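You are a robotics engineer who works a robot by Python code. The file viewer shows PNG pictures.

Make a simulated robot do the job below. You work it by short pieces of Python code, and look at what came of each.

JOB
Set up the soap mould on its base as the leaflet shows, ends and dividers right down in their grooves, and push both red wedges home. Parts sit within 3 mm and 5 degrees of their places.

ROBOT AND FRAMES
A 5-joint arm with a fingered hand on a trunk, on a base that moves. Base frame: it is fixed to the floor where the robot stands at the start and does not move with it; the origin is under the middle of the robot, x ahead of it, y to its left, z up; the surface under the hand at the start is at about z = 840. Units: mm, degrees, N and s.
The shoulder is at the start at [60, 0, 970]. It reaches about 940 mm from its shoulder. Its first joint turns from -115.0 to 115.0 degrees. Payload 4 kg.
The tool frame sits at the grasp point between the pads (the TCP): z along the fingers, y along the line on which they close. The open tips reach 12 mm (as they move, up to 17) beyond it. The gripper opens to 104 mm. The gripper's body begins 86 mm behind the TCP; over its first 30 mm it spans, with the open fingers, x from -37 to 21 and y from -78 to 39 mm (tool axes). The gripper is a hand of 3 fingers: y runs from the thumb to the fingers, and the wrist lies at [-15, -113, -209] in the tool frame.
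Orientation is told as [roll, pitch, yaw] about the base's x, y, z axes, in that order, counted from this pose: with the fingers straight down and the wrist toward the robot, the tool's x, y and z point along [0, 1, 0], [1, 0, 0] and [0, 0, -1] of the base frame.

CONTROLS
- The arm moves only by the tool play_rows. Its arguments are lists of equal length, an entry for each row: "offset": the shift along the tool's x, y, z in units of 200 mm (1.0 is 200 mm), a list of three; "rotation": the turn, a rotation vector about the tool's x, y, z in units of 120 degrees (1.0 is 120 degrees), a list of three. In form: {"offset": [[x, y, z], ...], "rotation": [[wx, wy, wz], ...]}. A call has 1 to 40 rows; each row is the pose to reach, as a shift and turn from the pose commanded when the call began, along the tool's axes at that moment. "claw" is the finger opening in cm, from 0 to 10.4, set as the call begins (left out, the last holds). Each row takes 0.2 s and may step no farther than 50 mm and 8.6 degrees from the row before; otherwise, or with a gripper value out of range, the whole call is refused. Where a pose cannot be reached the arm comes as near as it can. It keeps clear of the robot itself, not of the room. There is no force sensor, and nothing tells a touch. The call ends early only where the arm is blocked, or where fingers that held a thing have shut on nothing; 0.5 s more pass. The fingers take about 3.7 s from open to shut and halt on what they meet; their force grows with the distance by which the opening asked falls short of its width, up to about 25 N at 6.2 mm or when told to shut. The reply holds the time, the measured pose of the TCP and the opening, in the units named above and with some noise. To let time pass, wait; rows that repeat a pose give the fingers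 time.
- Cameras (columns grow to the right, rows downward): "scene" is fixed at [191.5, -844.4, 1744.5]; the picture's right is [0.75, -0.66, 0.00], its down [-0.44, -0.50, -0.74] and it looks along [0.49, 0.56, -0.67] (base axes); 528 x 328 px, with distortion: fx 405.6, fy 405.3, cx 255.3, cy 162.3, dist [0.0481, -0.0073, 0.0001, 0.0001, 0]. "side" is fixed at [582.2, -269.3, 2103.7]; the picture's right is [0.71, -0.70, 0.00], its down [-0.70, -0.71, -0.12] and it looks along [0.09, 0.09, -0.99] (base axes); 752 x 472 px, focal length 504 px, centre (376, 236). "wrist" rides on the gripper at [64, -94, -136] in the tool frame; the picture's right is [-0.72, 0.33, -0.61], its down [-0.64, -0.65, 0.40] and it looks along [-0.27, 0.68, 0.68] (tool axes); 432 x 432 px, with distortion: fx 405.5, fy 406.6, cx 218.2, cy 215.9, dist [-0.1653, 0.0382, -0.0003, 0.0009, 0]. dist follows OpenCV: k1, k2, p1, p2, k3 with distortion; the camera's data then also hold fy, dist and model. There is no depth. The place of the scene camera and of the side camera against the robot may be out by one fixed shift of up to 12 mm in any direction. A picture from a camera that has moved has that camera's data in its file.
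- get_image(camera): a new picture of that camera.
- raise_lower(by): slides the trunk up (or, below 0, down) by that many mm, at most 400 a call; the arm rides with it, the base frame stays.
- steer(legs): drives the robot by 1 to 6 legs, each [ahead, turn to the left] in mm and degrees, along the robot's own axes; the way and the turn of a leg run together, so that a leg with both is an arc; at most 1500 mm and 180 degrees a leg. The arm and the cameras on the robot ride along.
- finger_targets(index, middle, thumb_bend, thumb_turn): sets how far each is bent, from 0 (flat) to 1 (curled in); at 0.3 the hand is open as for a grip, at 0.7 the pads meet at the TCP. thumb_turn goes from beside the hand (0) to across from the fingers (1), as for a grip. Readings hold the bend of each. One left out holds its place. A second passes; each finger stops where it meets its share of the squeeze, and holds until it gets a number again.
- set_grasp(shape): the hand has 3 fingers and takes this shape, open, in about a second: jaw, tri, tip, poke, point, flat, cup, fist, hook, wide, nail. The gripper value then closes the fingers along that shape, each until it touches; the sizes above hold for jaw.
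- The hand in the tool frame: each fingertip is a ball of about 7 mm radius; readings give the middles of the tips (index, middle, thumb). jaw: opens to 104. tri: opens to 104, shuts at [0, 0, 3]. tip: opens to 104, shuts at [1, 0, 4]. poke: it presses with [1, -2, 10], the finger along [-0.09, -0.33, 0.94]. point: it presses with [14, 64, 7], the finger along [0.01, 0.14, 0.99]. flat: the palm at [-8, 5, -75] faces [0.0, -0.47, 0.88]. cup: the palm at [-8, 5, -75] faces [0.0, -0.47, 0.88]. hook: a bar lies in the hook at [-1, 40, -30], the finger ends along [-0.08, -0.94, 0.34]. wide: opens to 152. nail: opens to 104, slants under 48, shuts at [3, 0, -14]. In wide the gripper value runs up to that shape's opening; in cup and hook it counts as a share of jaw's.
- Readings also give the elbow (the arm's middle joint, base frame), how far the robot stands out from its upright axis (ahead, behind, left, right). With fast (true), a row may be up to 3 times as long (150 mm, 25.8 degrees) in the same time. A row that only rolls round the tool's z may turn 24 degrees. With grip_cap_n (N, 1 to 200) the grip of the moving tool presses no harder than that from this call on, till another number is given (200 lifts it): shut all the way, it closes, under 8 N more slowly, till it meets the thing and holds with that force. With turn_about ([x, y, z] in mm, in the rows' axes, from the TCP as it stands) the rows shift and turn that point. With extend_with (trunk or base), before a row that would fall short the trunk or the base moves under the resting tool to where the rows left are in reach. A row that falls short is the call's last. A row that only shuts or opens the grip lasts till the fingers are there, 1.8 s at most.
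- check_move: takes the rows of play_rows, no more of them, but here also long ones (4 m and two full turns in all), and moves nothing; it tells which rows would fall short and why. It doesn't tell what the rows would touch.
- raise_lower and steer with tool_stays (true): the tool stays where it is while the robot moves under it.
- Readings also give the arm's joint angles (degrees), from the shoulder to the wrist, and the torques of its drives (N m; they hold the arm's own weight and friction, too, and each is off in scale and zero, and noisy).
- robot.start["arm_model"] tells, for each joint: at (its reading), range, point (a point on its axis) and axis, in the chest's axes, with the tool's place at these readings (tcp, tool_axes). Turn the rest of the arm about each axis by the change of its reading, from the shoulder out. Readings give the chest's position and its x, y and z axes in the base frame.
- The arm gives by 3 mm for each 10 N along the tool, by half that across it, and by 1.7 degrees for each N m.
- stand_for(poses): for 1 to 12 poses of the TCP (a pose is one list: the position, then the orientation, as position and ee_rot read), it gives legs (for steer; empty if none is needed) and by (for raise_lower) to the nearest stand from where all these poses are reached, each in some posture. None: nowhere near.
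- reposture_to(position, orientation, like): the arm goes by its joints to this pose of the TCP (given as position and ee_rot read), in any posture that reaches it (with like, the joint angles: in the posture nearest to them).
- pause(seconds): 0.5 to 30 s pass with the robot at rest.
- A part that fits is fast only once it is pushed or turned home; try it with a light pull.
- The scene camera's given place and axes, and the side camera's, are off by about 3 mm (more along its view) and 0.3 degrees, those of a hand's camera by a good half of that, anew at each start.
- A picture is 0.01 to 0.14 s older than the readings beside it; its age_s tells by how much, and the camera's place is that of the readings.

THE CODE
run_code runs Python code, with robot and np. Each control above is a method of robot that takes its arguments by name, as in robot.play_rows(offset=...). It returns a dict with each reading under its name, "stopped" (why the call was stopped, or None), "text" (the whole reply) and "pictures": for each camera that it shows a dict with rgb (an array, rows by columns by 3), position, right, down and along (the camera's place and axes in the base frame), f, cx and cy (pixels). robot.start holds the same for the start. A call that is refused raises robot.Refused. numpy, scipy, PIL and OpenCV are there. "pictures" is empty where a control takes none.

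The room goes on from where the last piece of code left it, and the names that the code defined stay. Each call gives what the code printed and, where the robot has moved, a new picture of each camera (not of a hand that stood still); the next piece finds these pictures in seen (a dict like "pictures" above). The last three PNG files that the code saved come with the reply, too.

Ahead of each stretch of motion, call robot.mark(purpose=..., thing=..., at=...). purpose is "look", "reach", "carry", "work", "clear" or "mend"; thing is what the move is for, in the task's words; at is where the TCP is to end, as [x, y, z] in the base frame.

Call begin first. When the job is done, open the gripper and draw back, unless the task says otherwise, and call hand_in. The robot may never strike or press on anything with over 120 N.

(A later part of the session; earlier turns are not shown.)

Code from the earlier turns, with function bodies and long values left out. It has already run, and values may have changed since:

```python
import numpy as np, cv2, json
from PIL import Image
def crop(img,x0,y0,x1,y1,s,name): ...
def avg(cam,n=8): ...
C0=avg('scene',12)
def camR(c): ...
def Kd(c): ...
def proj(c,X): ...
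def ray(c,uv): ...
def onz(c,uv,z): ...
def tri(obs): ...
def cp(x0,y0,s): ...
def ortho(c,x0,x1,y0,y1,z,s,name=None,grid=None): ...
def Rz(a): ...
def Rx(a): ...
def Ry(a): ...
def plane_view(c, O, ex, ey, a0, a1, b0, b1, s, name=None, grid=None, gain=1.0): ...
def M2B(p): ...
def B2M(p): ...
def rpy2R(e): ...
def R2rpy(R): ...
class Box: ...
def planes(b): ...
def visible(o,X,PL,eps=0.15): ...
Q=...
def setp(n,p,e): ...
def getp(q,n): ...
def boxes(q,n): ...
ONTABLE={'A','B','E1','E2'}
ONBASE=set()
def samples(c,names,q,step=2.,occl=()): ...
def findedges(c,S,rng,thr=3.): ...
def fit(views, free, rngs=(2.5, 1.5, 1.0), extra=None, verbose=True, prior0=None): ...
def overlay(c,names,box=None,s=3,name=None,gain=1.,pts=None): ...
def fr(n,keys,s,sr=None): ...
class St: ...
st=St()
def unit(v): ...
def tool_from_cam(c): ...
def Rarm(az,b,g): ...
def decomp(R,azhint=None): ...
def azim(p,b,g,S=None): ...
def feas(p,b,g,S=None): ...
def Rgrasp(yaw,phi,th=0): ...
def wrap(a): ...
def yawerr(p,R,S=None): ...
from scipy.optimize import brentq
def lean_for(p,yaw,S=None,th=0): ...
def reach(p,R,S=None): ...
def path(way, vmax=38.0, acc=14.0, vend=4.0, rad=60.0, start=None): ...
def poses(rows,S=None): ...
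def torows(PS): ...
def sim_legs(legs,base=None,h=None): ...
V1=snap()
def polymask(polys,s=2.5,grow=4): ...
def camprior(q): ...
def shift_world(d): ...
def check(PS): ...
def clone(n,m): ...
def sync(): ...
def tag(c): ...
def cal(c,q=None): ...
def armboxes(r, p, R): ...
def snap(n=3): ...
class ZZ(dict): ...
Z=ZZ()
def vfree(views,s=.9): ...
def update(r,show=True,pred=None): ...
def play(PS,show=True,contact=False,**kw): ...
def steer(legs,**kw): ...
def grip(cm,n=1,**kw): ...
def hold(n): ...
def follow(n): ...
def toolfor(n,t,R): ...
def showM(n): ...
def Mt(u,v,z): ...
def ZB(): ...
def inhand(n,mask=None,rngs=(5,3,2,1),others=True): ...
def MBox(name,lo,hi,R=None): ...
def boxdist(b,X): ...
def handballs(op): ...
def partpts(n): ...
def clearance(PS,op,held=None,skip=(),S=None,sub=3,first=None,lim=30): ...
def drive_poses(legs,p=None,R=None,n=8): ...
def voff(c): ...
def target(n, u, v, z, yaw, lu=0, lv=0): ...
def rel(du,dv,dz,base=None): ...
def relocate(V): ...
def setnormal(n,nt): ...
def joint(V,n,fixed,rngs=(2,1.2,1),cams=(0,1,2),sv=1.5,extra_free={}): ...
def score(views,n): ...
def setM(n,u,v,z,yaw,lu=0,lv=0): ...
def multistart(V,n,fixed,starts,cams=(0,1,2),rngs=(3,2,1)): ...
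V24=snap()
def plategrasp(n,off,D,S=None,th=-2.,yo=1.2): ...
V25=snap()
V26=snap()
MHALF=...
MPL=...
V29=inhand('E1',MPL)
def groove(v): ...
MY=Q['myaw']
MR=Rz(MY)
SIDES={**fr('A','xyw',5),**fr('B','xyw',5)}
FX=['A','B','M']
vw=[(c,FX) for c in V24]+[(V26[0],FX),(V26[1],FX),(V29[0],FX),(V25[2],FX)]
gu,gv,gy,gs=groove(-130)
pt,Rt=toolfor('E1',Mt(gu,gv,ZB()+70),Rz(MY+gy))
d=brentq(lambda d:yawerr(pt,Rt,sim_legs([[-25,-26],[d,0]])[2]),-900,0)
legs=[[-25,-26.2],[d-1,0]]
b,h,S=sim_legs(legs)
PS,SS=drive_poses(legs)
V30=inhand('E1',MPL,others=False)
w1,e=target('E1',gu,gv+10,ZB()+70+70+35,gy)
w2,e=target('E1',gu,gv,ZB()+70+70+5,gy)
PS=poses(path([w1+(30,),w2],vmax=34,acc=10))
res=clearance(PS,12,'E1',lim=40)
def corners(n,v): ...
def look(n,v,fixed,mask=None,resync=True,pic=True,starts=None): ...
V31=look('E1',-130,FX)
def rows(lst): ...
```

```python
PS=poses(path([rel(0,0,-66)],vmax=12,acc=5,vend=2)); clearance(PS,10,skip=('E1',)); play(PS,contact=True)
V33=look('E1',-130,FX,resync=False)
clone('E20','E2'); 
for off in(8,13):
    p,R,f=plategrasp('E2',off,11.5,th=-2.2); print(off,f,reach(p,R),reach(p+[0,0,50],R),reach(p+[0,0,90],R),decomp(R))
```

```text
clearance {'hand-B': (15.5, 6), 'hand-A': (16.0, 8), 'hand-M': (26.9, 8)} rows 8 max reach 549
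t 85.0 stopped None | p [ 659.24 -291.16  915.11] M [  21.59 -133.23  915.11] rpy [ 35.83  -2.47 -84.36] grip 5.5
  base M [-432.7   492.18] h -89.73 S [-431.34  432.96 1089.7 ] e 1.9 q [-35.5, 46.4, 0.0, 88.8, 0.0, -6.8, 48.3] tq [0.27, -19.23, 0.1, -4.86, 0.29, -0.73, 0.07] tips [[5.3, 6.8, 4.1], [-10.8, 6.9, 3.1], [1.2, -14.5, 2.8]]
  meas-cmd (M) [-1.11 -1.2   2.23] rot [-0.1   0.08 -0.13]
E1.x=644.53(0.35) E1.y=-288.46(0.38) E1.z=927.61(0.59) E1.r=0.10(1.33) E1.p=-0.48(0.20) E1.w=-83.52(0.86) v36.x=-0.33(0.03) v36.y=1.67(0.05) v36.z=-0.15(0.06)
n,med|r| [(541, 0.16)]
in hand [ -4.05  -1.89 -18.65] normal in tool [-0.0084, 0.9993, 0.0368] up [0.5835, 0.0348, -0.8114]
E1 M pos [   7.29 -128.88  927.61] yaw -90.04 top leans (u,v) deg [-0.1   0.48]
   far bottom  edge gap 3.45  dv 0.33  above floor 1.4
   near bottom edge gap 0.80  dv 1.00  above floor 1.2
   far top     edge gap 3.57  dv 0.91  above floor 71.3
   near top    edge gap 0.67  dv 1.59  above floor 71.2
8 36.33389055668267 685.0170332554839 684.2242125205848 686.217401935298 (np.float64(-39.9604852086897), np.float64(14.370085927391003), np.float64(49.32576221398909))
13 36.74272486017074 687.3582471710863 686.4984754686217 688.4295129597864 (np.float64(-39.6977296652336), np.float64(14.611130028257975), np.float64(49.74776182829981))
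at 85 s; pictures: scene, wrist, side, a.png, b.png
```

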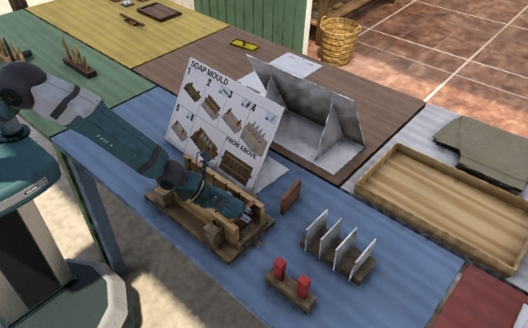

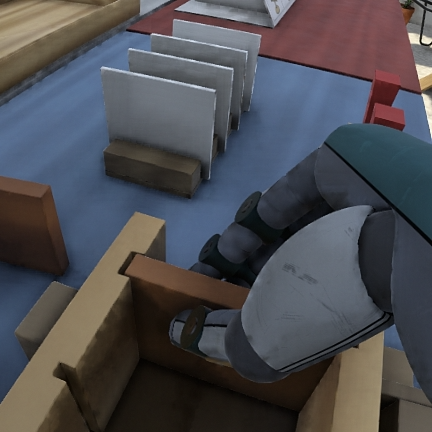

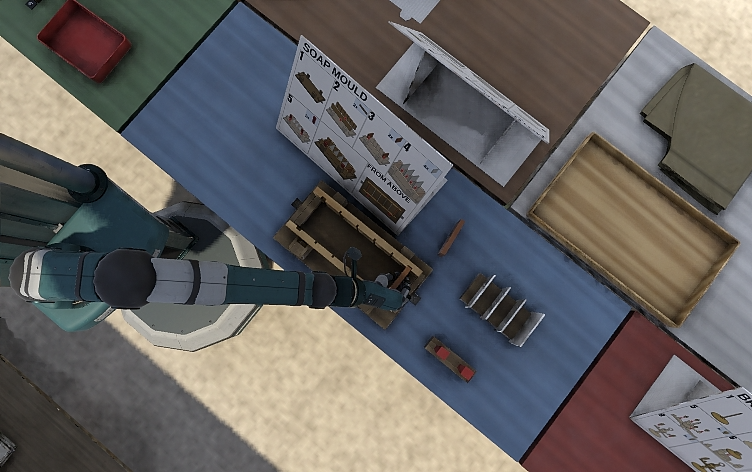

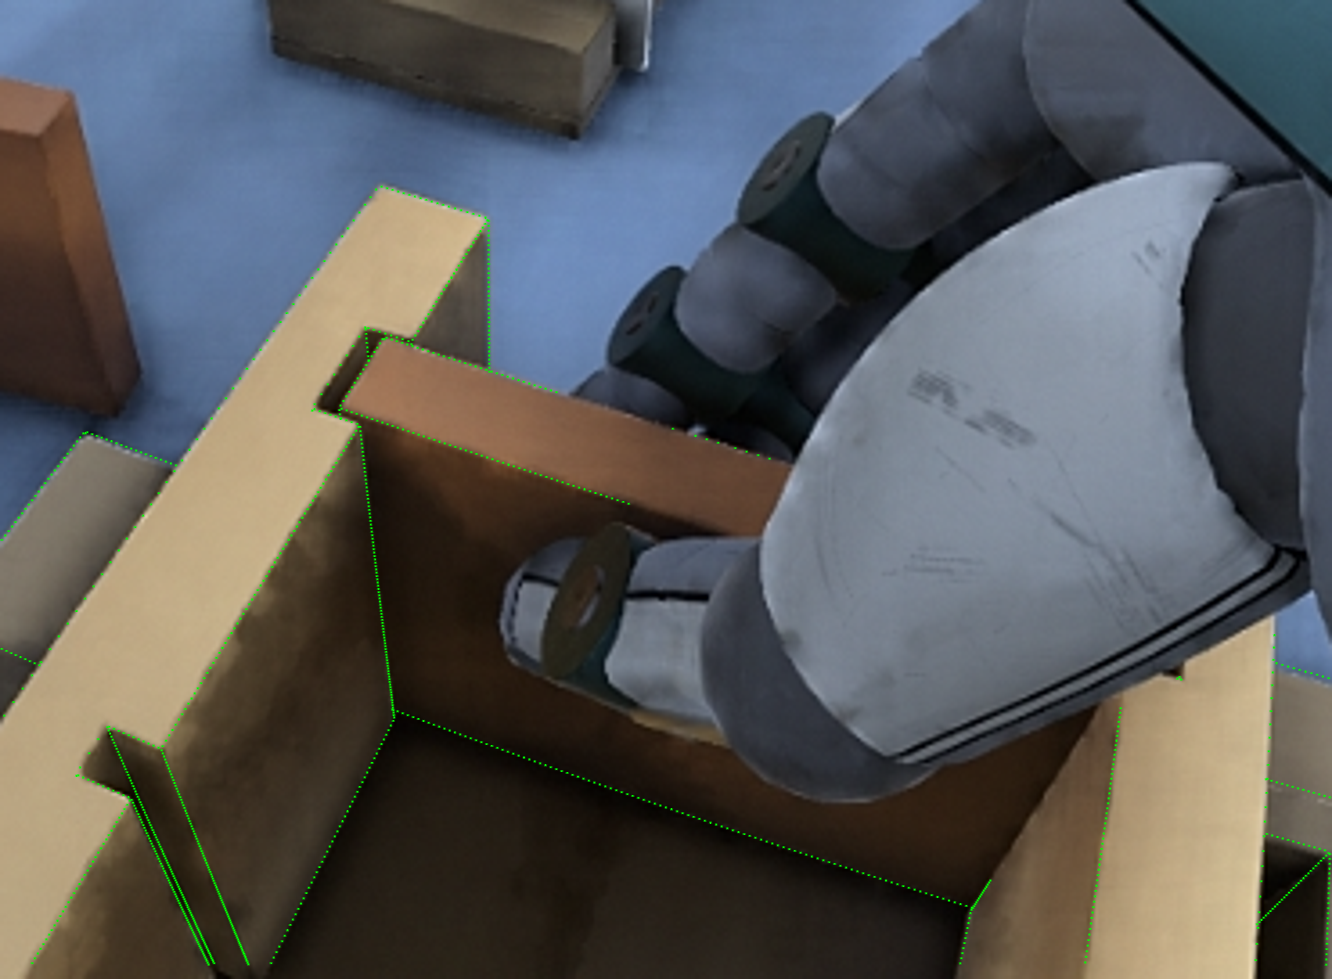

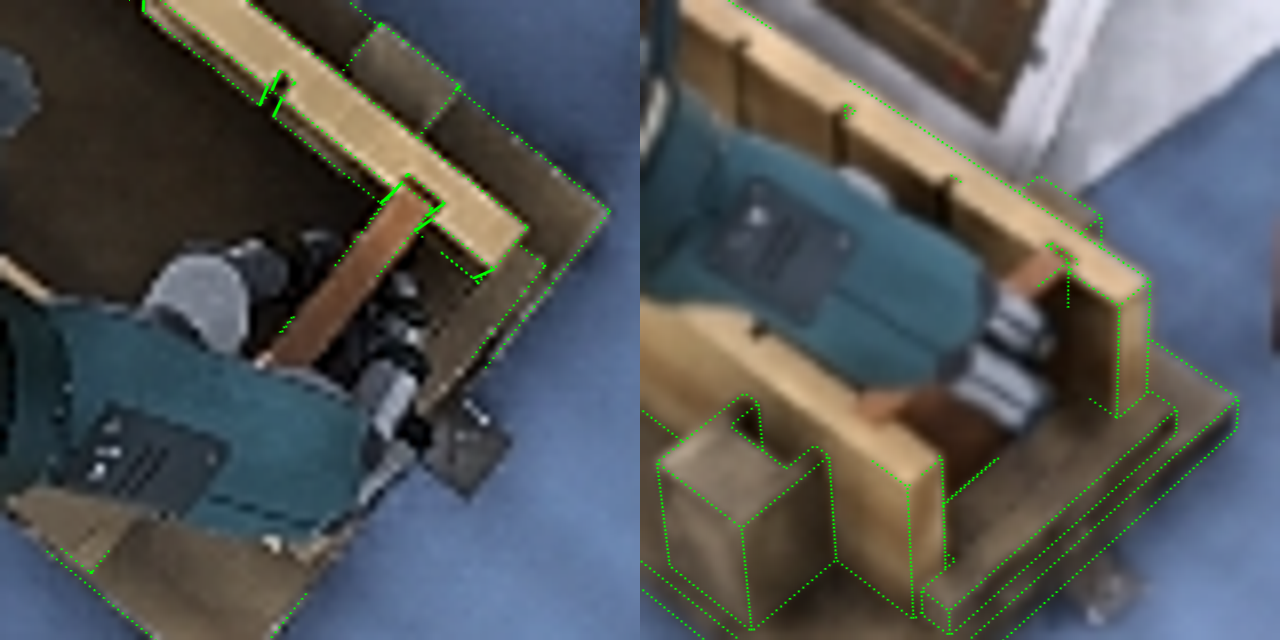

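```python
p,R,f=plategrasp('E2',11,11.5,th=-2.2); az,b_,g_=decomp(R)
PS=poses(path([rel(0,0,55)+(25,),(p+MR@[-15,0,55],b_,g_,25),(p+[0,0,38],b_,g_)])); res=clearance(PS,38,lim=60); ck=check(PS+[(p,R)]); print(ck)
assert ck is None and min(v[0] for v in res.values())>8
robot.mark(purpose='clear',thing='end',at=rel(0,0,55)[0].tolist())
grip(3.8); ONBASE.add('E1')
robot.mark(purpose='reach',thing='second end',at=p.tolist())
play(PS)
V34=snap(); V34[2]['mask']=MHALF
fit([(c,['E2']) for c in V34]+[(V31[2],['E2']),(V33[2],['E2']),(V33[0],['E2']),(V33[1],['E2'])],{**fr('E2','xyw',3),**fr(V34[2]['id'],'xyz',1)},(3,2,1),prior0=Z); showM('E2')
overlay(V34[2],['E2','D1','D2','D3','D4'],None,2.5,'a.png',1.4)
```

```text
clearance {'hand-M': (31.0, 1), 'hand-A': (20.1, 1), 'hand-B': (15.7, 1), 'hand-E1': (10.5, 2), 'hand-E2': (21.2, 9), 'hand-leaflet': (53.2, 9)} rows 9 max reach 685
None
t 86.4 stopped None | p [ 659.22 -290.98  914.83] M [  21.6  -133.05  914.83] rpy [ 35.81  -2.45 -84.35] grip 36.7
  base M [-432.66  492.12] h -89.73 S [-431.32  432.89 1089.6 ] e 1.9 q [-35.5, 46.4, 0.0, 88.9, 0.0, -6.8, 48.3] tq [0.74, -19.54, 0.05, -5.17, 0.27, -0.68, 0.03] tips [[6.2, 26.6, 4.6], [-10.8, 26.2, 4.1], [0.2, -27.9, 2.8]]
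  meas-cmd (M) [-1.11 -1.01  1.95] rot [-0.08  0.1  -0.11]
t 88.6 stopped None | p [ 830.65 -304.6   935.69] M [ 190.37 -166.04  935.69] rpy [ 36.39  -1.53 -77.35] grip 36.7
  base M [-432.61  492.12] h -89.73 S [-431.23  433.17 1089.6 ] e 2.2 q [-43.3, 72.7, 0.0, 33.3, 0.0, 22.8, 49.7] tq [1.03, -24.21, 0.12, -6.35, 0.28, -0.78, 0.03] tips [[6.2, 26.6, 4.6], [-10.8, 26.2, 4.1], [0.2, -27.9, 2.8]]
  meas-cmd (M) [-1.75 -1.55 -0.6 ] rot [ 0.21  0.23 -0.09]
E2.x=818.98(0.11) E2.y=-305.10(0.09) E2.w=-76.29(0.15) v37.x=-1.98(0.14) v37.y=0.86(0.16) v37.z=0.65(0.22)
n,med|r| [(33, 0.13), (48, 0.38), (134, 0.16), (110, 0.25), (104, 0.49), (99, 0.21), (81, 0.34)]
E2 M pos [ 178.72 -165.21  872.84] yaw -82.80 top leans (u,v) deg [0. 0.]
at 89 s; pictures: scene, wrist, side, a.png
```

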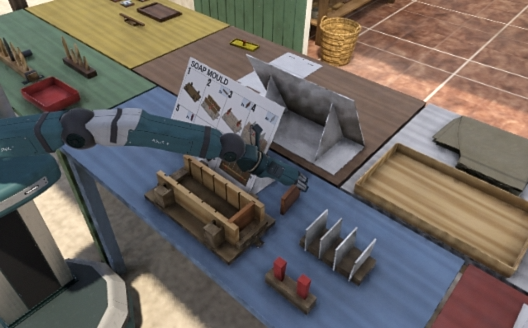

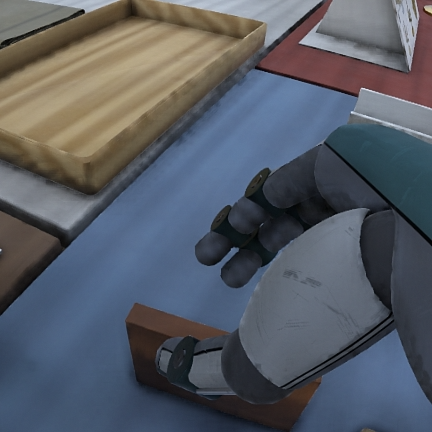

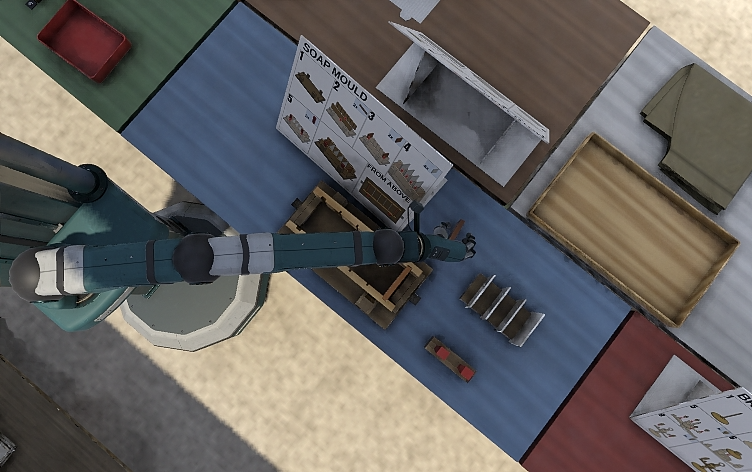

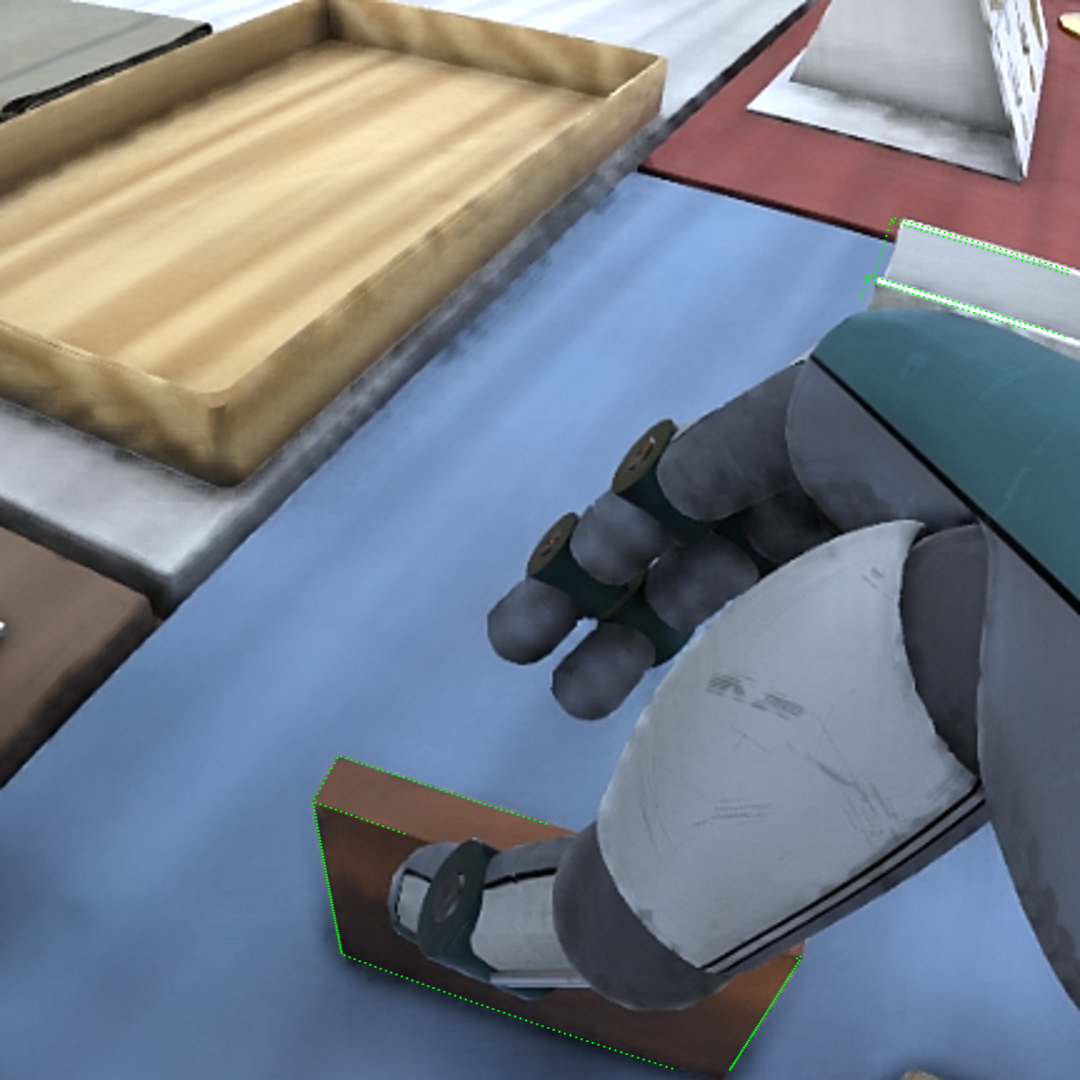

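```python
relocate(V34)
p,R,f=plategrasp('E2',11,11.5,th=-2.2); az,b_,g_=decomp(R)
play(poses(path([(p,b_,g_)],vmax=20)))
V35=snap(2); V35[2]['mask']=MHALF; clone('E2','Et'); fit([(V35[2],['Et'])],fr('Et','xyw',5),(3,2,1))
assert np.hypot(Q['Et.x']-Q['E2.x'],Q['Et.y']-Q['E2.y'])<3
grip(0.,grip_cap_n=14); ONTABLE.discard('E2'); Q['E2.z']=Q['zt']+Q['EH']; hold('E2'); V36=inhand('E2',MPL,others=False)
robot.mark(purpose='carry',thing='second end',at=Mt(20,130,914).tolist())
PS=poses(path([rel(-5,0,105)+(60,),(M2B([20,-140,1012]),b_,g_)],vmax=34,acc=10)); res=clearance(PS,12,'E2',lim=60,skip=('table',)); ck=check(PS)
assert ck is None and min(v[0] for v in res.values())>15
play(PS); V37=inhand('E2',MPL,others=False)
cc=cal(C0)
print('blue leg',B2M(onz(cc,(392/3.3,912/3.3),0)),B2M(onz(cc,(417/3.3,893/3.3),0)),'green leg',B2M(onz(cc,(346/3.3,873/3.3),0)))
a=np.linspace(0,2*np.pi,72); im=overlay(V30[0],[],(60,150,330,400),4,'a.png',1.,np.vstack([np.c_[st.base[0]+286*np.cos(a),st.base[1]+286*np.sin(a),np.full(72,z)] for z in(100,)]))
```

```text
t 89.7 stopped None | p [ 830.65 -304.03  898.2 ] M [ 190.43 -165.47  898.2 ] rpy [ 36.75  -1.92 -77.34] grip 36.7
  base M [-432.66  492.12] h -89.73 S [-431.5   432.96 1089.6 ] e 1.7 q [-43.4, 76.2, 0.0, 32.8, 0.0, 19.2, 49.7] tq [0.74, -24.35, 0.14, -6.43, 0.3, -0.76, 0.08] tips [[6.2, 26.6, 4.6], [-10.8, 26.2, 4.1], [0.2, -27.9, 2.8]]
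  meas-cmd (M) [ 1.96 -1.36  0.98] rot [-0.19  0.27  0.26]
Et.x=817.19(0.08) Et.y=-304.47(0.11) Et.w=-75.97(0.22)
n,med|r| [(120, 0.15)]
t 91.6 stopped None | p [ 832.25 -304.8   898.63] M [ 191.94 -166.42  898.63] rpy [ 36.75  -1.89 -77.35] grip 3.9
  base M [-432.66  492.12] h -89.73 S [-431.35  433.1  1089.6 ] e 2.0 q [-43.4, 76.4, 0.0, 32.6, 0.0, 19.3, 49.8] tq [0.92, -23.76, 0.28, -6.66, 0.25, -0.68, 0.05] tips [[7.1, 6.1, 4.9], [-11.3, 8.1, 4.2], [-0.5, -15.1, 3.1]]
  meas-cmd (M) [ 1.5  -0.95  0.43] rot [-0.16  0.27  0.26]
in hand [ -3.94  -2.26 -16.46] normal in tool [-0.0049, 0.9993, 0.0375] up [0.598, 0.033, -0.8009]
[0.118, 0.125, 0.117]
E2.x=820.31(0.14) E2.y=-305.90(0.13) E2.z=909.65(0.17) E2.r=-0.13(0.14) E2.p=-1.39(0.17) E2.w=-72.41(0.17)
n,med|r| [(169, 0.14)]
in hand [ -2.91  -1.18 -15.98] normal in tool [0.0638, 0.9963, 0.0583] up [0.5984, 0.0086, -0.8011]
E2 M pos [ 179.95 -166.16  909.65] yaw -78.93 top leans (u,v) deg [-0.14  1.39]
clearance {'hand-leaflet': (51.3, 1), 'hand-M': (47.8, 1), 'hand-B': (39.8, 1), 'hand-E1': (45.7, 1), 'E2-M': (35.3, 2), 'E2-B': (20.7, 6), 'E2-E1': (25.0, 8), 'E2-A': (26.6, 10)} rows 11 max reach 685
t 94.3 stopped None | p [ 658.51 -298.82 1011.71] M [  20.   -140.76 1011.71] rpy [ 36.89  -1.67 -85.81] grip 3.2
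  base M [-432.66  492.07] h -89.73 S [-432.15  432.24 1089.6 ] e 0.4 q [-35.0, 38.0, 0.0, 85.9, 0.0, 4.5, 50.0] tq [0.86, -18.73, 0.17, -6.5, 0.23, -0.7, 0.03] tips [[6.3, 5.7, 5.9], [-11.3, 8.1, 4.2], [-0.8, -15.5, 3.6]]
  meas-cmd (M) [-0.01 -2.04 -0.77] rot [0.1  0.14 0.1 ]
[0.11, 0.117, 0.109]
E2.x=646.44(0.12) E2.y=-297.65(0.12) E2.z=1023.04(0.15) E2.r=-1.42(0.14) E2.p=-1.21(0.10) E2.w=-81.83(0.12)
n,med|r| [(175, 0.12)]
in hand [ -2.72  -1.72 -16.28] normal in tool [0.0507, 0.9976, 0.0479] up [0.6186, 0.0063, -0.7856]
E2 M pos [   8.14 -138.23 1023.04] yaw -88.35 top leans (u,v) deg [1.38 1.25]
blue leg [-113.61  599.27    0.  ] [-70.51 599.26   0.  ] green leg [-120.87  708.42    0.  ]
at 94 s; pictures: scene, wrist, side, a.png
```

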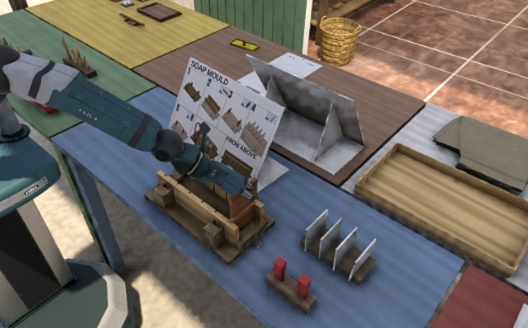

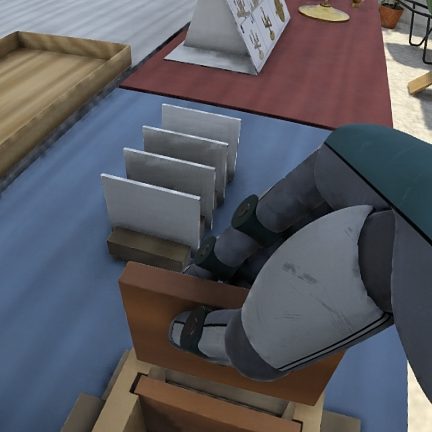

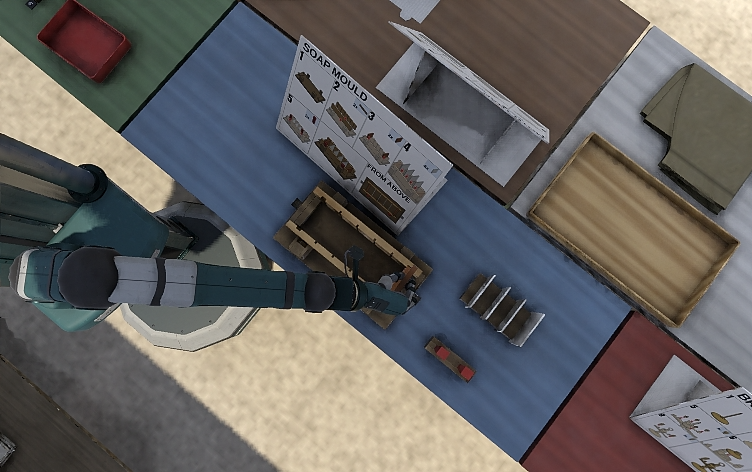

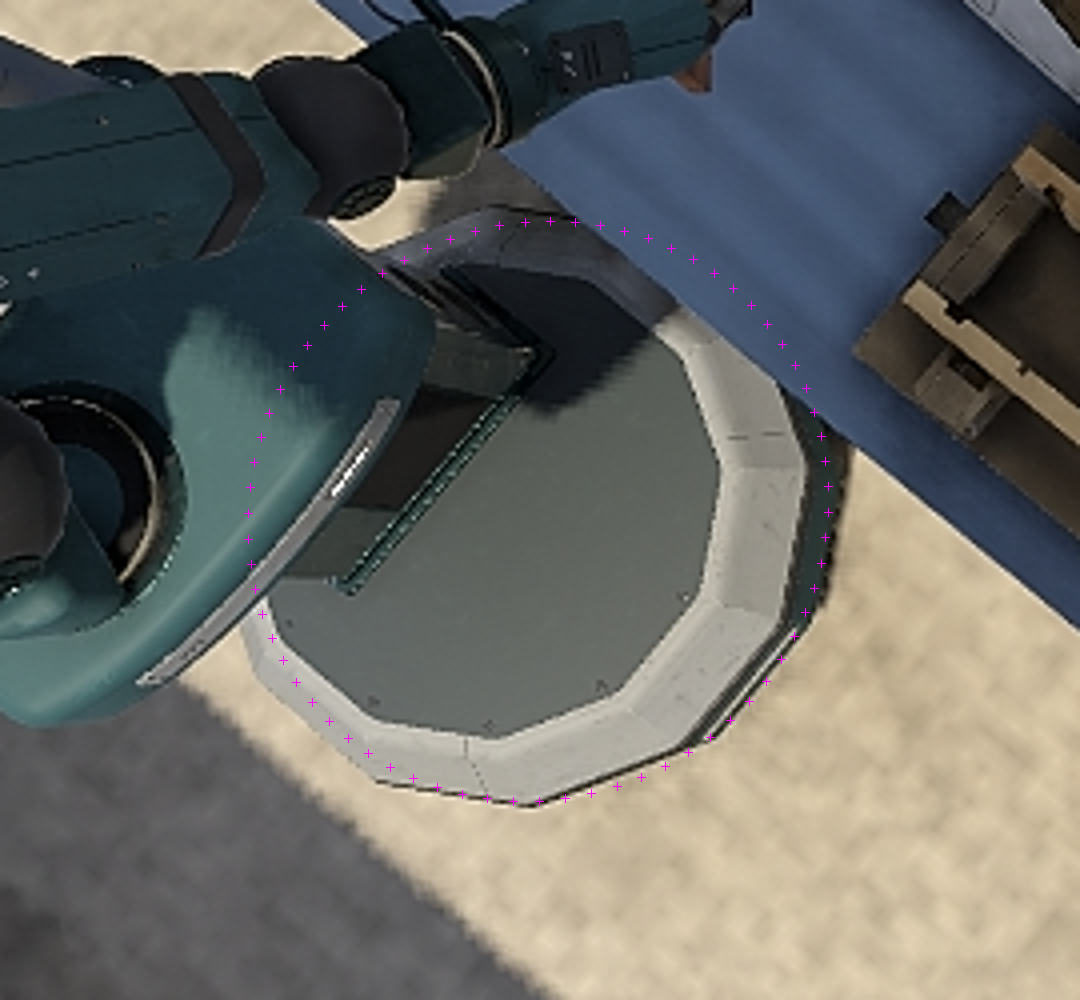

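```python
Q['E1.r']=Q['E1.p']=0; FX=['A','B','M','E1']
w2=dict(V37[2],occl=boxes(Q,'E2')); vw=[(w2,FX),(V35[0],FX),(V35[1],FX)]
fit(vw,{**SIDES,**fr('E1','xyw',2),**vfree(vw,1.5)},(2,1.5,1),prior0=Z); showM('A'); showM('B'); showM('E1')
def drive_for(pt,Rt,turn=0.):
    d=brentq(lambda d:yawerr(pt,Rt,sim_legs([[d,turn]])[2]),-700,700); legs=[[d+np.sign(d)*2.5,turn]]; b,h,S=sim_legs(legs); print(legs,B2M(np.r_[b,0]),h-MY,'reach',reach(pt,Rt,S)); return legs
gu,gv,gy,gs=groove(130); print(gu,gv,gy,gs)
legs=drive_for(*toolfor('E2',Mt(gu,gv,ZB()+70),Rz(MY+gy)),3.)
PS,SS=drive_poses(legs); res=clearance(PS,12,'E2',S=SS,lim=70)
assert min(v[0] for v in res.values())>20
steer(legs); V38=inhand('E2',MPL,others=False)
w1,e=target('E2',gu,gv,ZB()+70+70+18,gy); w2,e=target('E2',gu,gv,ZB()+70+70+5,gy); print('yaw error',e)
PS=poses(path([w1+(10,),w2],vmax=20,acc=8)); res=clearance(PS,12,'E2',lim=40)
if abs(e)<1.5:
    play(PS); V39=look('E2',130,FX)
```

```text
A.x=580.53(0.15) A.y=-166.57(0.23) A.w=6.38(0.07) B.x=682.84(0.11) B.y=-154.24(0.17) B.w=-173.48(0.05) E1.x=645.80(0.21) E1.y=-289.31(0.14) E1.w=-83.33(0.13) v40.x=0.91(0.12) v40.y=0.61(0.19) v40.z=0.52(0.35)
n,med|r| [(282, 0.17), (862, 0.2), (745, 0.18)]
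A M pos [-42.47  -0.52 925.93] yaw -0.14 top leans (u,v) deg [0. 0.]
B M pos [ 60.58   0.13 926.49] yaw -179.99 top leans (u,v) deg [0. 0.]
E1 M pos [   8.45 -129.87  927.61] yaw -89.85 top leans (u,v) deg [0. 0.]
9.200058797899725 129.8045662325011 -89.62369946610605 99.05123388673394
[[np.float64(-274.9331341280251), 3.0]] [-441.13  766.85    0.  ] -86.73437793219848 reach 560.9133213410862
clearance {'hand-E1': (69.0, 1), 'E2-M': (40.7, 6), 'E2-A': (28.1, 1), 'E2-B': (26.0, 5), 'E2-E1': (25.7, 1)} rows 8 max reach 557
t 97.7 stopped stopped in leg 1: the robot was blocked (the scanner: something stands in the base's way); the commanded pose is now the measured one | p [ 657.28 -249.01 1011.37] M [  24.43  -91.13 1011.37] rpy [ 36.88  -1.6  -85.52] grip 3.5
  base M [-433.59  538.13] h -89.37 S [-431.54  479.13 1089.  ] e 2.4 q [-35.1, 38.0, 0.0, 86.0, 0.0, 4.4, 50.0] tq [0.81, -19.05, 0.21, -6.23, 0.29, -0.78, 0.05] tips [[6.3, 5.7, 5.9], [-11.9, 7.6, 3.4], [-0.1, -15.3, 2.5]]
   {'stopped in leg 1': "the robot was blocked (the scanner: something stands in the base's way); the commanded pose is now the measured one"}
time: 97.7
position: [657.9, -249.8, 1011.3]
ee_rot: [36.9, -1.6, -85.4]
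grip_width: 3.5
shape: jaw
bend: [0.69, 0.7, 0.65, 1.0]
fingertips: [[6.3, 5.7, 5.9], [-11.9, 7.6, 3.4], [-0.1, -15.3, 2.5]]
joint angles: [-35.1, 38.0, 0.0, 86.0, 0.0, 4.4, 50.0]
joint torques: [0.81, -19.05, 0.21, -6.23, 0.29, -0.78, 0.05]
elbow: [299.4, 86.5, 1333.0]
trunk travel left (down, up): [-603.0, 387.0]
robot x, y, heading: [130.2, 323.0, -82.8]
stands out: [684.0, 286.0, 470.0, 326.0]
chest position: [131.4, 325.4, 1089.0]
chest axes: [[0.1244, -0.9922, -0.0001], [0.9922, 0.1244, -0.0002], [0.0002, -0.0001, 1.0]]
stopped in leg 1: the robot was blocked (the scanner: something stands in the base's way); the commanded pose is now the measured one
Traceback (most recent call last):
  File "code55", line 11, in <module>
    steer(legs); V38=inhand('E2',MPL,others=False)
    ~~~~~^^^^^^
  File "code22", line 28, in steer
    if r['stopped']: print(r['text']); raise RuntimeError(r['stopped'])
                                       ^^^^^^^^^^^^^^^^^^^^^^^^^^^^^^^^
RuntimeError: stopped in leg 1: the robot was blocked (the scanner: something stands in the base's way); the commanded pose is now the measured one
at 98 s; pictures: scene, wrist, side
```

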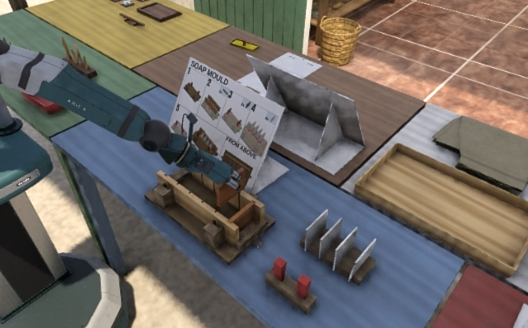

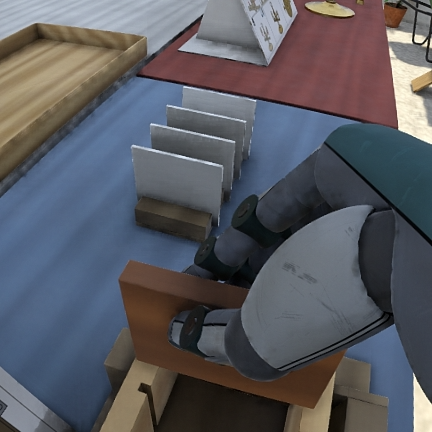

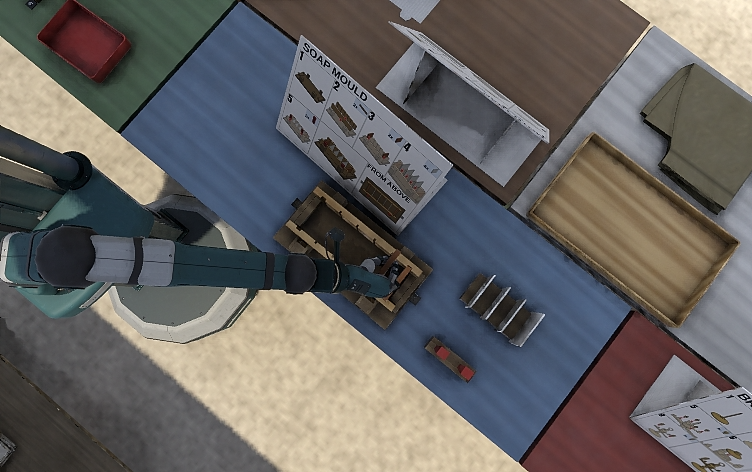

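```python
V38=snap()
ims=[]
for c in(V1[0],V38[0],C0,V38[1]):
    im=plane_view(cal(c),M2B([0,0,0]),-MR[:,1],MR[:,0],-1400,0,-1100,100,.5,None,200)
    for ctr,col in((B2M(np.r_[st.base,0]),(255,0,255)),([-480,820],(0,255,255))): cv2.circle(im,(int((1400-ctr[1])*.5),int((100-ctr[0])*.5)),143,col,1)
    ims.append(im)
Image.fromarray(np.vstack([np.hstack(ims[:2]),np.hstack(ims[2:])])).save('a.png')
pt,Rt=toolfor('E2',Mt(gu,gv,ZB()+70),Rz(MY+gy))
r=robot.stand_for(poses=[pt.tolist()+R2rpy(Rt).tolist(),(pt+[0,0,80]).tolist()+R2rpy(Rt).tolist()]); print(r['text'])
if r.get('legs'): b,h,S=sim_legs(r['legs']); print(B2M(np.r_[b,0]),h-MY,yawerr(pt,Rt,S))
```

```text
legs: None
by: None
at 98 s; pictures: scene, wrist, side, a.png
```

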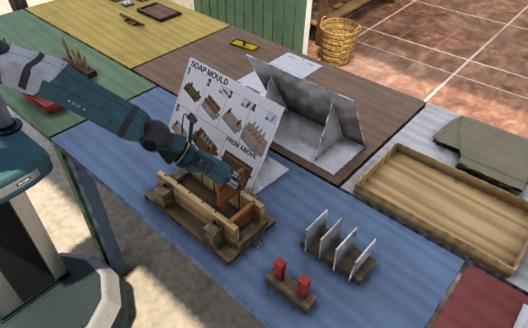

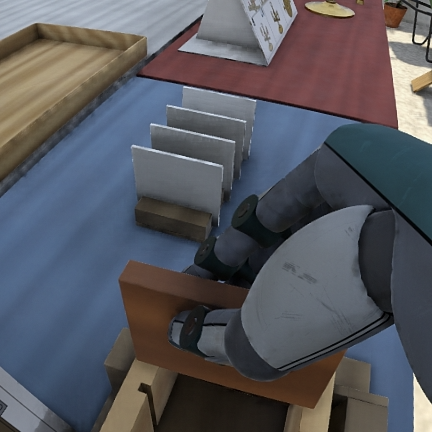

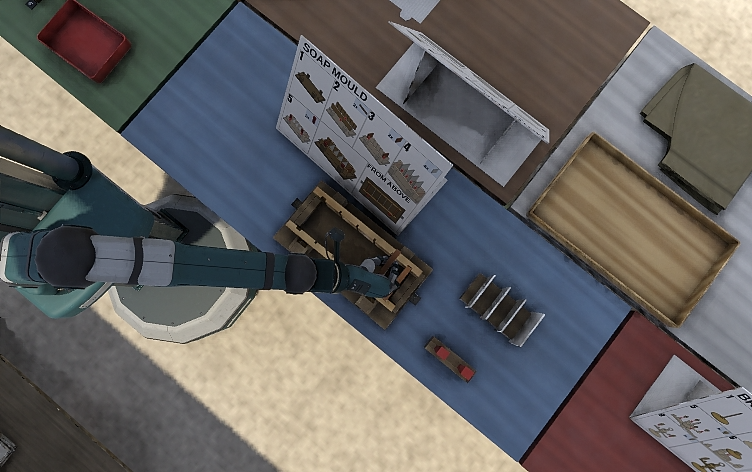

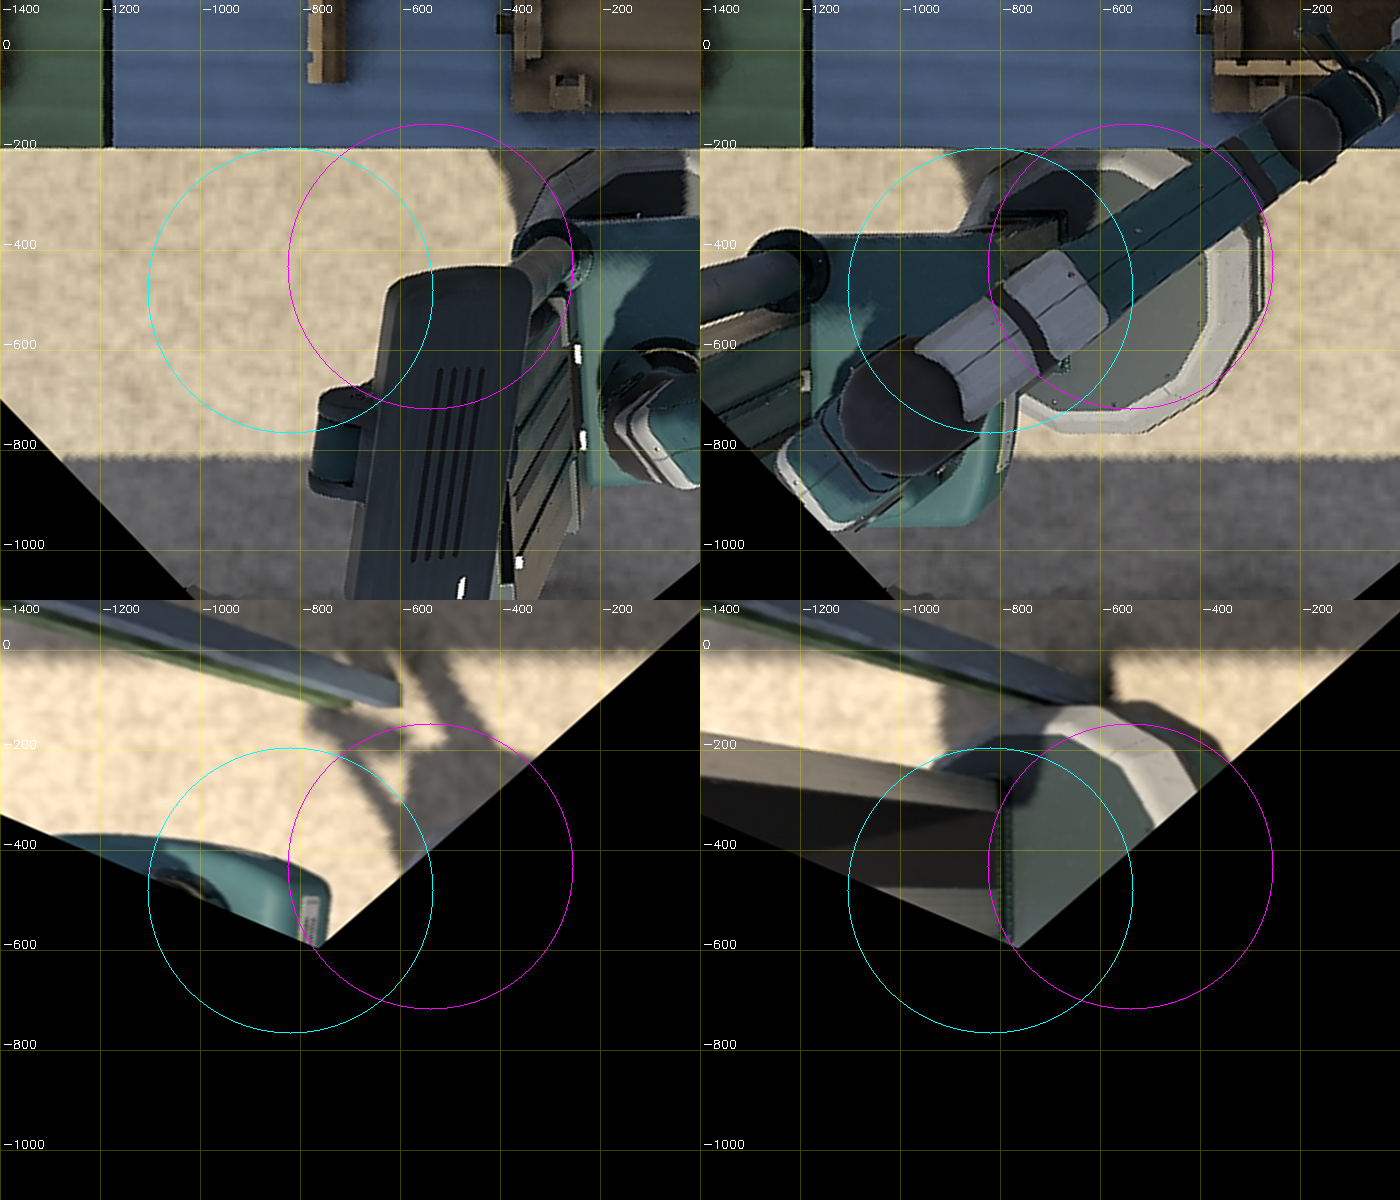

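```python
_,b_,g_=decomp(Rt)
L0=[[0,14.2],[-80,0],[-60,-7.8]]
d=brentq(lambda d:yawerr(pt,Rt,sim_legs(L0+[[d,0]])[2]),-700,700); legs=L0+[[d-5,0]]; b,h,S=sim_legs(legs); print(legs,B2M(np.r_[b,0]),h-MY,'reach',reach(pt,Rt,S))
PS=poses(path([(M2B([-75,-185,1014]),b_,g_)],vmax=30,acc=10)); res=clearance(PS,12,'E2',lim=60)
P2,SS=drive_poses(legs,*PS[-1]); res2=clearance(P2,12,'E2',S=SS,first=PS[-1],lim=70); print(B2M(P2[-1][0]))
assert min(v[0] for v in list(res.values())+list(res2.values()))>20
robot.mark(purpose='mend',thing='second end',at=P2[-1][0].tolist())
play(PS); steer(legs); V38=inhand('E2',MPL,others=False)
robot.mark(purpose='carry',thing='second end',at=pt.tolist())
w1,e=target('E2',gu,gv,ZB()+70+70+25,gy); w2,e=target('E2',gu,gv,ZB()+70+70+5,gy); print('yaw error',e)
PS=poses(path([w1+(15,),w2],vmax=20,acc=8)); res=clearance(PS,12,'E2',lim=40)
if abs(e)<1.5:
    play(PS); V39=look('E2',130,FX)
```

```text
[[0, 14.2], [-80, 0], [-60, -7.8], [-148.9290561976437, 0]] [-483.66  822.14    0.  ] -82.97051328997075 reach 628.5768487631091
clearance {'E2-M': (42.5, 1), 'E2-A': (27.8, 2), 'E2-B': (25.7, 1), 'E2-E1': (26.5, 3)} rows 8 max reach 580
clearance {'E2-M': (44.1, 31), 'E2-A': (29.3, 32), 'E2-E1': (28.9, 5), 'E2-B': (29.3, 21), 'E2-leaflet': (39.9, 8)} rows 32 max reach 580
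[ -46.7   143.49 1014.  ]
t 99.7 stopped None | p [ 569.07 -354.41 1013.53] M [ -75.17 -185.84 1013.53] rpy [ 38.13  -0.4  -97.24] grip 3.5
  base M [-433.64  538.18] h -89.37 S [-431.93  478.68 1089.  ] e 1.6 q [-24.7, 41.6, 0.0, 79.5, 0.0, 7.6, 52.3] tq [1.28, -20.46, 0.12, -6.36, 0.27, -0.83, 0.02] tips [[5.0, 6.6, 5.8], [-12.6, 7.1, 3.9], [-1.5, -14.9, 3.3]]
  meas-cmd (M) [-0.31 -1.49 -0.85] rot [-0.01  0.1   0.04]
t 101.8 stopped stopped in leg 1: the robot was blocked (the scanner: something stands in the base's way); the commanded pose is now the measured one | p [ 575.88 -350.04 1014.3 ] M [ -67.92 -182.27 1014.3 ] rpy [ 38.18  -0.43 -96.76] grip 2.9
  base M [-431.85  538.83] h -88.78 S [-430.07  479.09 1089.  ] e 0.8 q [-24.7, 41.5, 0.0, 79.4, 0.0, 7.6, 52.3] tq [0.83, -19.8, 0.13, -6.4, 0.29, -0.78, 0.03] tips [[5.0, 6.6, 5.8], [-11.2, 8.0, 3.5], [-1.5, -14.9, 3.3]]
   {'stopped in leg 1': "the robot was blocked (the scanner: something stands in the base's way); the commanded pose is now the measured one"}
time: 101.8
position: [575.6, -351.2, 1014.4]
ee_rot: [38.3, -0.5, -96.7]
grip_width: 2.9
shape: jaw
bend: [0.69, 0.69, 0.65, 1.0]
fingertips: [[5.0, 6.6, 5.8], [-11.2, 8.0, 3.5], [-1.5, -14.9, 3.3]]
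joint angles: [-24.7, 41.5, 0.0, 79.4, 0.0, 7.6, 52.3]
joint torques: [0.83, -19.8, 0.13, -6.4, 0.29, -0.78, 0.03]
elbow: [274.4, 50.2, 1318.1]
trunk travel left (down, up): [-603.0, 387.0]
robot x, y, heading: [133.6, 324.8, -82.3]
stands out: [771.0, 286.0, 366.0, 326.0]
chest position: [131.3, 325.4, 1089.0]
chest axes: [[0.1347, -0.9909, -0.0001], [0.9909, 0.1347, -0.0002], [0.0002, -0.0001, 1.0]]
stopped in leg 1: the robot was blocked (the scanner: something stands in the base's way); the commanded pose is now the measured one
Traceback (most recent call last):
  File "code57", line 9, in <module>
    play(PS); steer(legs); V38=inhand('E2',MPL,others=False)
              ~~~~~^^^^^^
  File "code22", line 28, in steer
    if r['stopped']: print(r['text']); raise RuntimeError(r['stopped'])
                                       ^^^^^^^^^^^^^^^^^^^^^^^^^^^^^^^^
RuntimeError: stopped in leg 1: the robot was blocked (the scanner: something stands in the base's way); the commanded pose is now the measured one
at 102 s; pictures: scene, wrist, side
```

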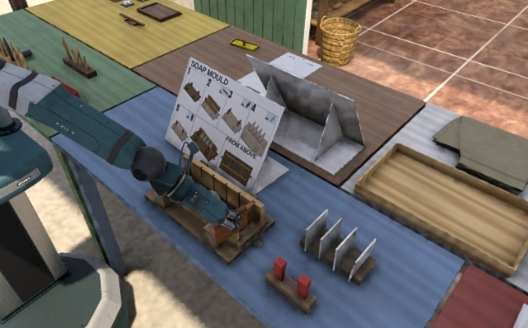

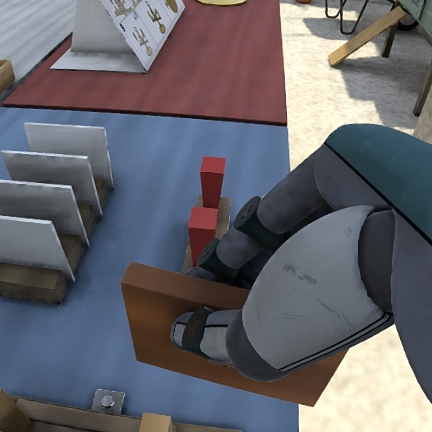

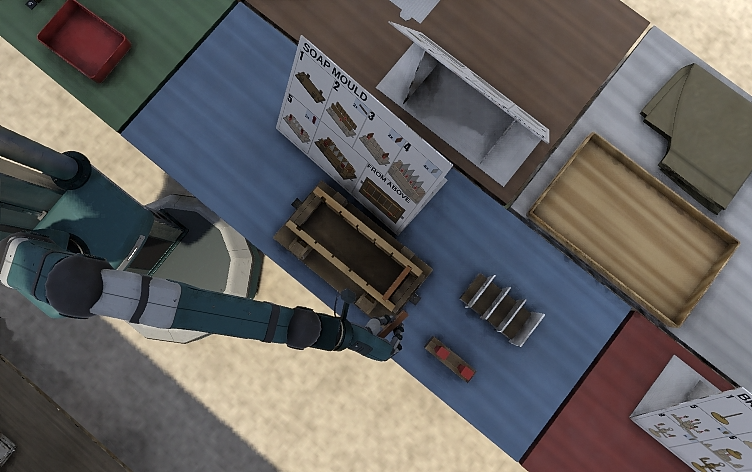

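```python
VW0=snap(); VW0[2]['mask']=MPL; follow('E2'); VW0[2]['occl']=boxes(Q,'E2')
def legdist(legs):
    m=1e9
    for i,(d,t) in enumerate(legs):
        for f in np.linspace(0,1,15)[1:]:
            b=B2M(np.r_[sim_legs(list(legs[:i])+[[d*f,t*f]])[0],0])[:2]
            if d<=0 or i>0 or f>.5: m=min(m,*[np.hypot(*(b-l)) for l in([-114,599],[-114,645],[-121,708],[-121,750])])
    return m
L0=[[130,0],[0,16],[-100,0],[-70,-13]]
d=brentq(lambda d:yawerr(pt,Rt,sim_legs(L0+[[d,0]])[2]),-700,700); legs=L0+[[d-4,0]]; b,h,S=sim_legs(legs); print(legs,B2M(np.r_[b,0]),h-MY,'reach',reach(pt,Rt,S),'leg',legdist(legs))
P2,SS=drive_poses(legs); res2=clearance(P2,12,'E2',S=SS,lim=70); print(B2M(P2[-1][0]))
```

```text
[[130, 0], [0, 16], [-100, 0], [-70, -13], [-264.1357002477837, 0]] [-491.14  836.43    0.  ] -85.7756823702265 reach 646.0063569210457 leg 343.64960741242135
clearance {'E2-M': (44.3, 21), 'E2-A': (29.5, 32), 'E2-E1': (29.2, 33), 'E2-W1': (18.4, 8), 'hand-W1': (60.5, 10), 'E2-W2': (51.6, 8), 'E2-D1': (41.5, 12), 'E2-B': (29.5, 27), 'E2-leaflet': (43.1, 24)} rows 40 max reach 581
[ -89.96  135.36 1014.3 ]
at 102 s; pictures: none, as the robot has not moved
```

```python
robot.mark(purpose='mend',thing='second end',at=P2[-1][0].tolist())
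steer(legs); V38=inhand('E2',MPL,others=False)
robot.mark(purpose='carry',thing='second end',at=pt.tolist())
w1,e=target('E2',gu,gv,ZB()+70+70+27,gy); w2,e=target('E2',gu,gv,ZB()+70+70+5,gy); print('yaw error',e)
PS=poses(path([w1+(15,),w2],vmax=24,acc=8)); res=clearance(PS,12,'E2',lim=40)
if abs(e)<1.5:
    play(PS); V39=look('E2',130,FX)
```

```text
t 107.3 stopped None | p [ 520.05  -38.81 1015.2 ] M [ -88.05  133.28 1015.2 ] rpy [ 38.24  -0.41 -93.47] grip 3.7
  base M [-490.92  833.19] h -85.56 S [-487.41  772.73 1090.  ] e -1.9 q [-24.7, 41.5, 0.0, 79.5, 0.0, 7.6, 52.3] tq [1.01, -19.86, 0.07, -6.15, 0.29, -0.8, 0.01] tips [[5.3, 6.2, 3.5], [-11.1, 7.5, 4.0], [-1.5, -14.9, 3.3]]
[0.104, 0.111, 0.103]
E2.x=507.16(0.10) E2.y=-35.82(0.12) E2.z=1025.67(0.15) E2.r=0.97(0.13) E2.p=0.43(0.10) E2.w=-89.57(0.13)
n,med|r| [(176, 0.11)]
in hand [ -3.77  -2.13 -16.31] normal in tool [0.0443, 0.9976, 0.0537] up [0.606, 0.0159, -0.7953]
E2 M pos [-100.53  137.72 1025.67] yaw -96.09 top leans (u,v) deg [-1.01 -0.32]
yaw error 0.8519553571209997
clearance {'E2-A': (5.6, 9), 'E2-B': (5.6, 9), 'E2-M': (23.8, 9)} rows 9 max reach 648
t 109.5 stopped None | p [630.62 -32.79 990.25] M [ 22.49 126.71 990.25] rpy [ 37.38  -0.99 -86.14] grip 3.7
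  base M [-490.86  833.28] h -85.56 S [-486.97  772.93 1089.  ] e -1.3 q [-31.3, 56.5, 0.0, 55.9, 0.0, 16.1, 51.0] tq [1.07, -23.15, 0.09, -6.47, 0.25, -0.85, 0.06] tips [[5.3, 6.2, 3.5], [-11.1, 7.2, 3.5], [-1.5, -14.9, 3.3]]
  meas-cmd (M) [ 0.94 -0.35 -0.82] rot [-0.09 -0.08  0.01]
E2.x=618.06(0.16) E2.y=-30.19(0.15) E2.z=999.63(0.21) E2.r=0.27(0.19) E2.p=0.05(0.12) E2.w=-82.21(0.16) v44.x=0.65(0.04) v44.y=1.66(0.06) v44.z=-0.55(0.11)
n,med|r| [(844, 0.25)]
in hand [ -4.37  -1.65 -15.88] normal in tool [0.0435, 0.9975, 0.056] up [0.6033, 0.0185, -0.7973]
E2 M pos [ 10.3  130.72 999.63] yaw -88.72 top leans (u,v) deg [-0.27 -0.05]
   far bottom  edge gap 0.59  dv 1.72  above floor 73.6
   near bottom edge gap 3.45  dv 0.22  above floor 73.1
   far top     edge gap 0.92  dv 1.66  above floor 143.5
   near top    edge gap 3.12  dv 0.16  above floor 143.0
at 109 s; pictures: scene, wrist, side, a.png, b.png
```

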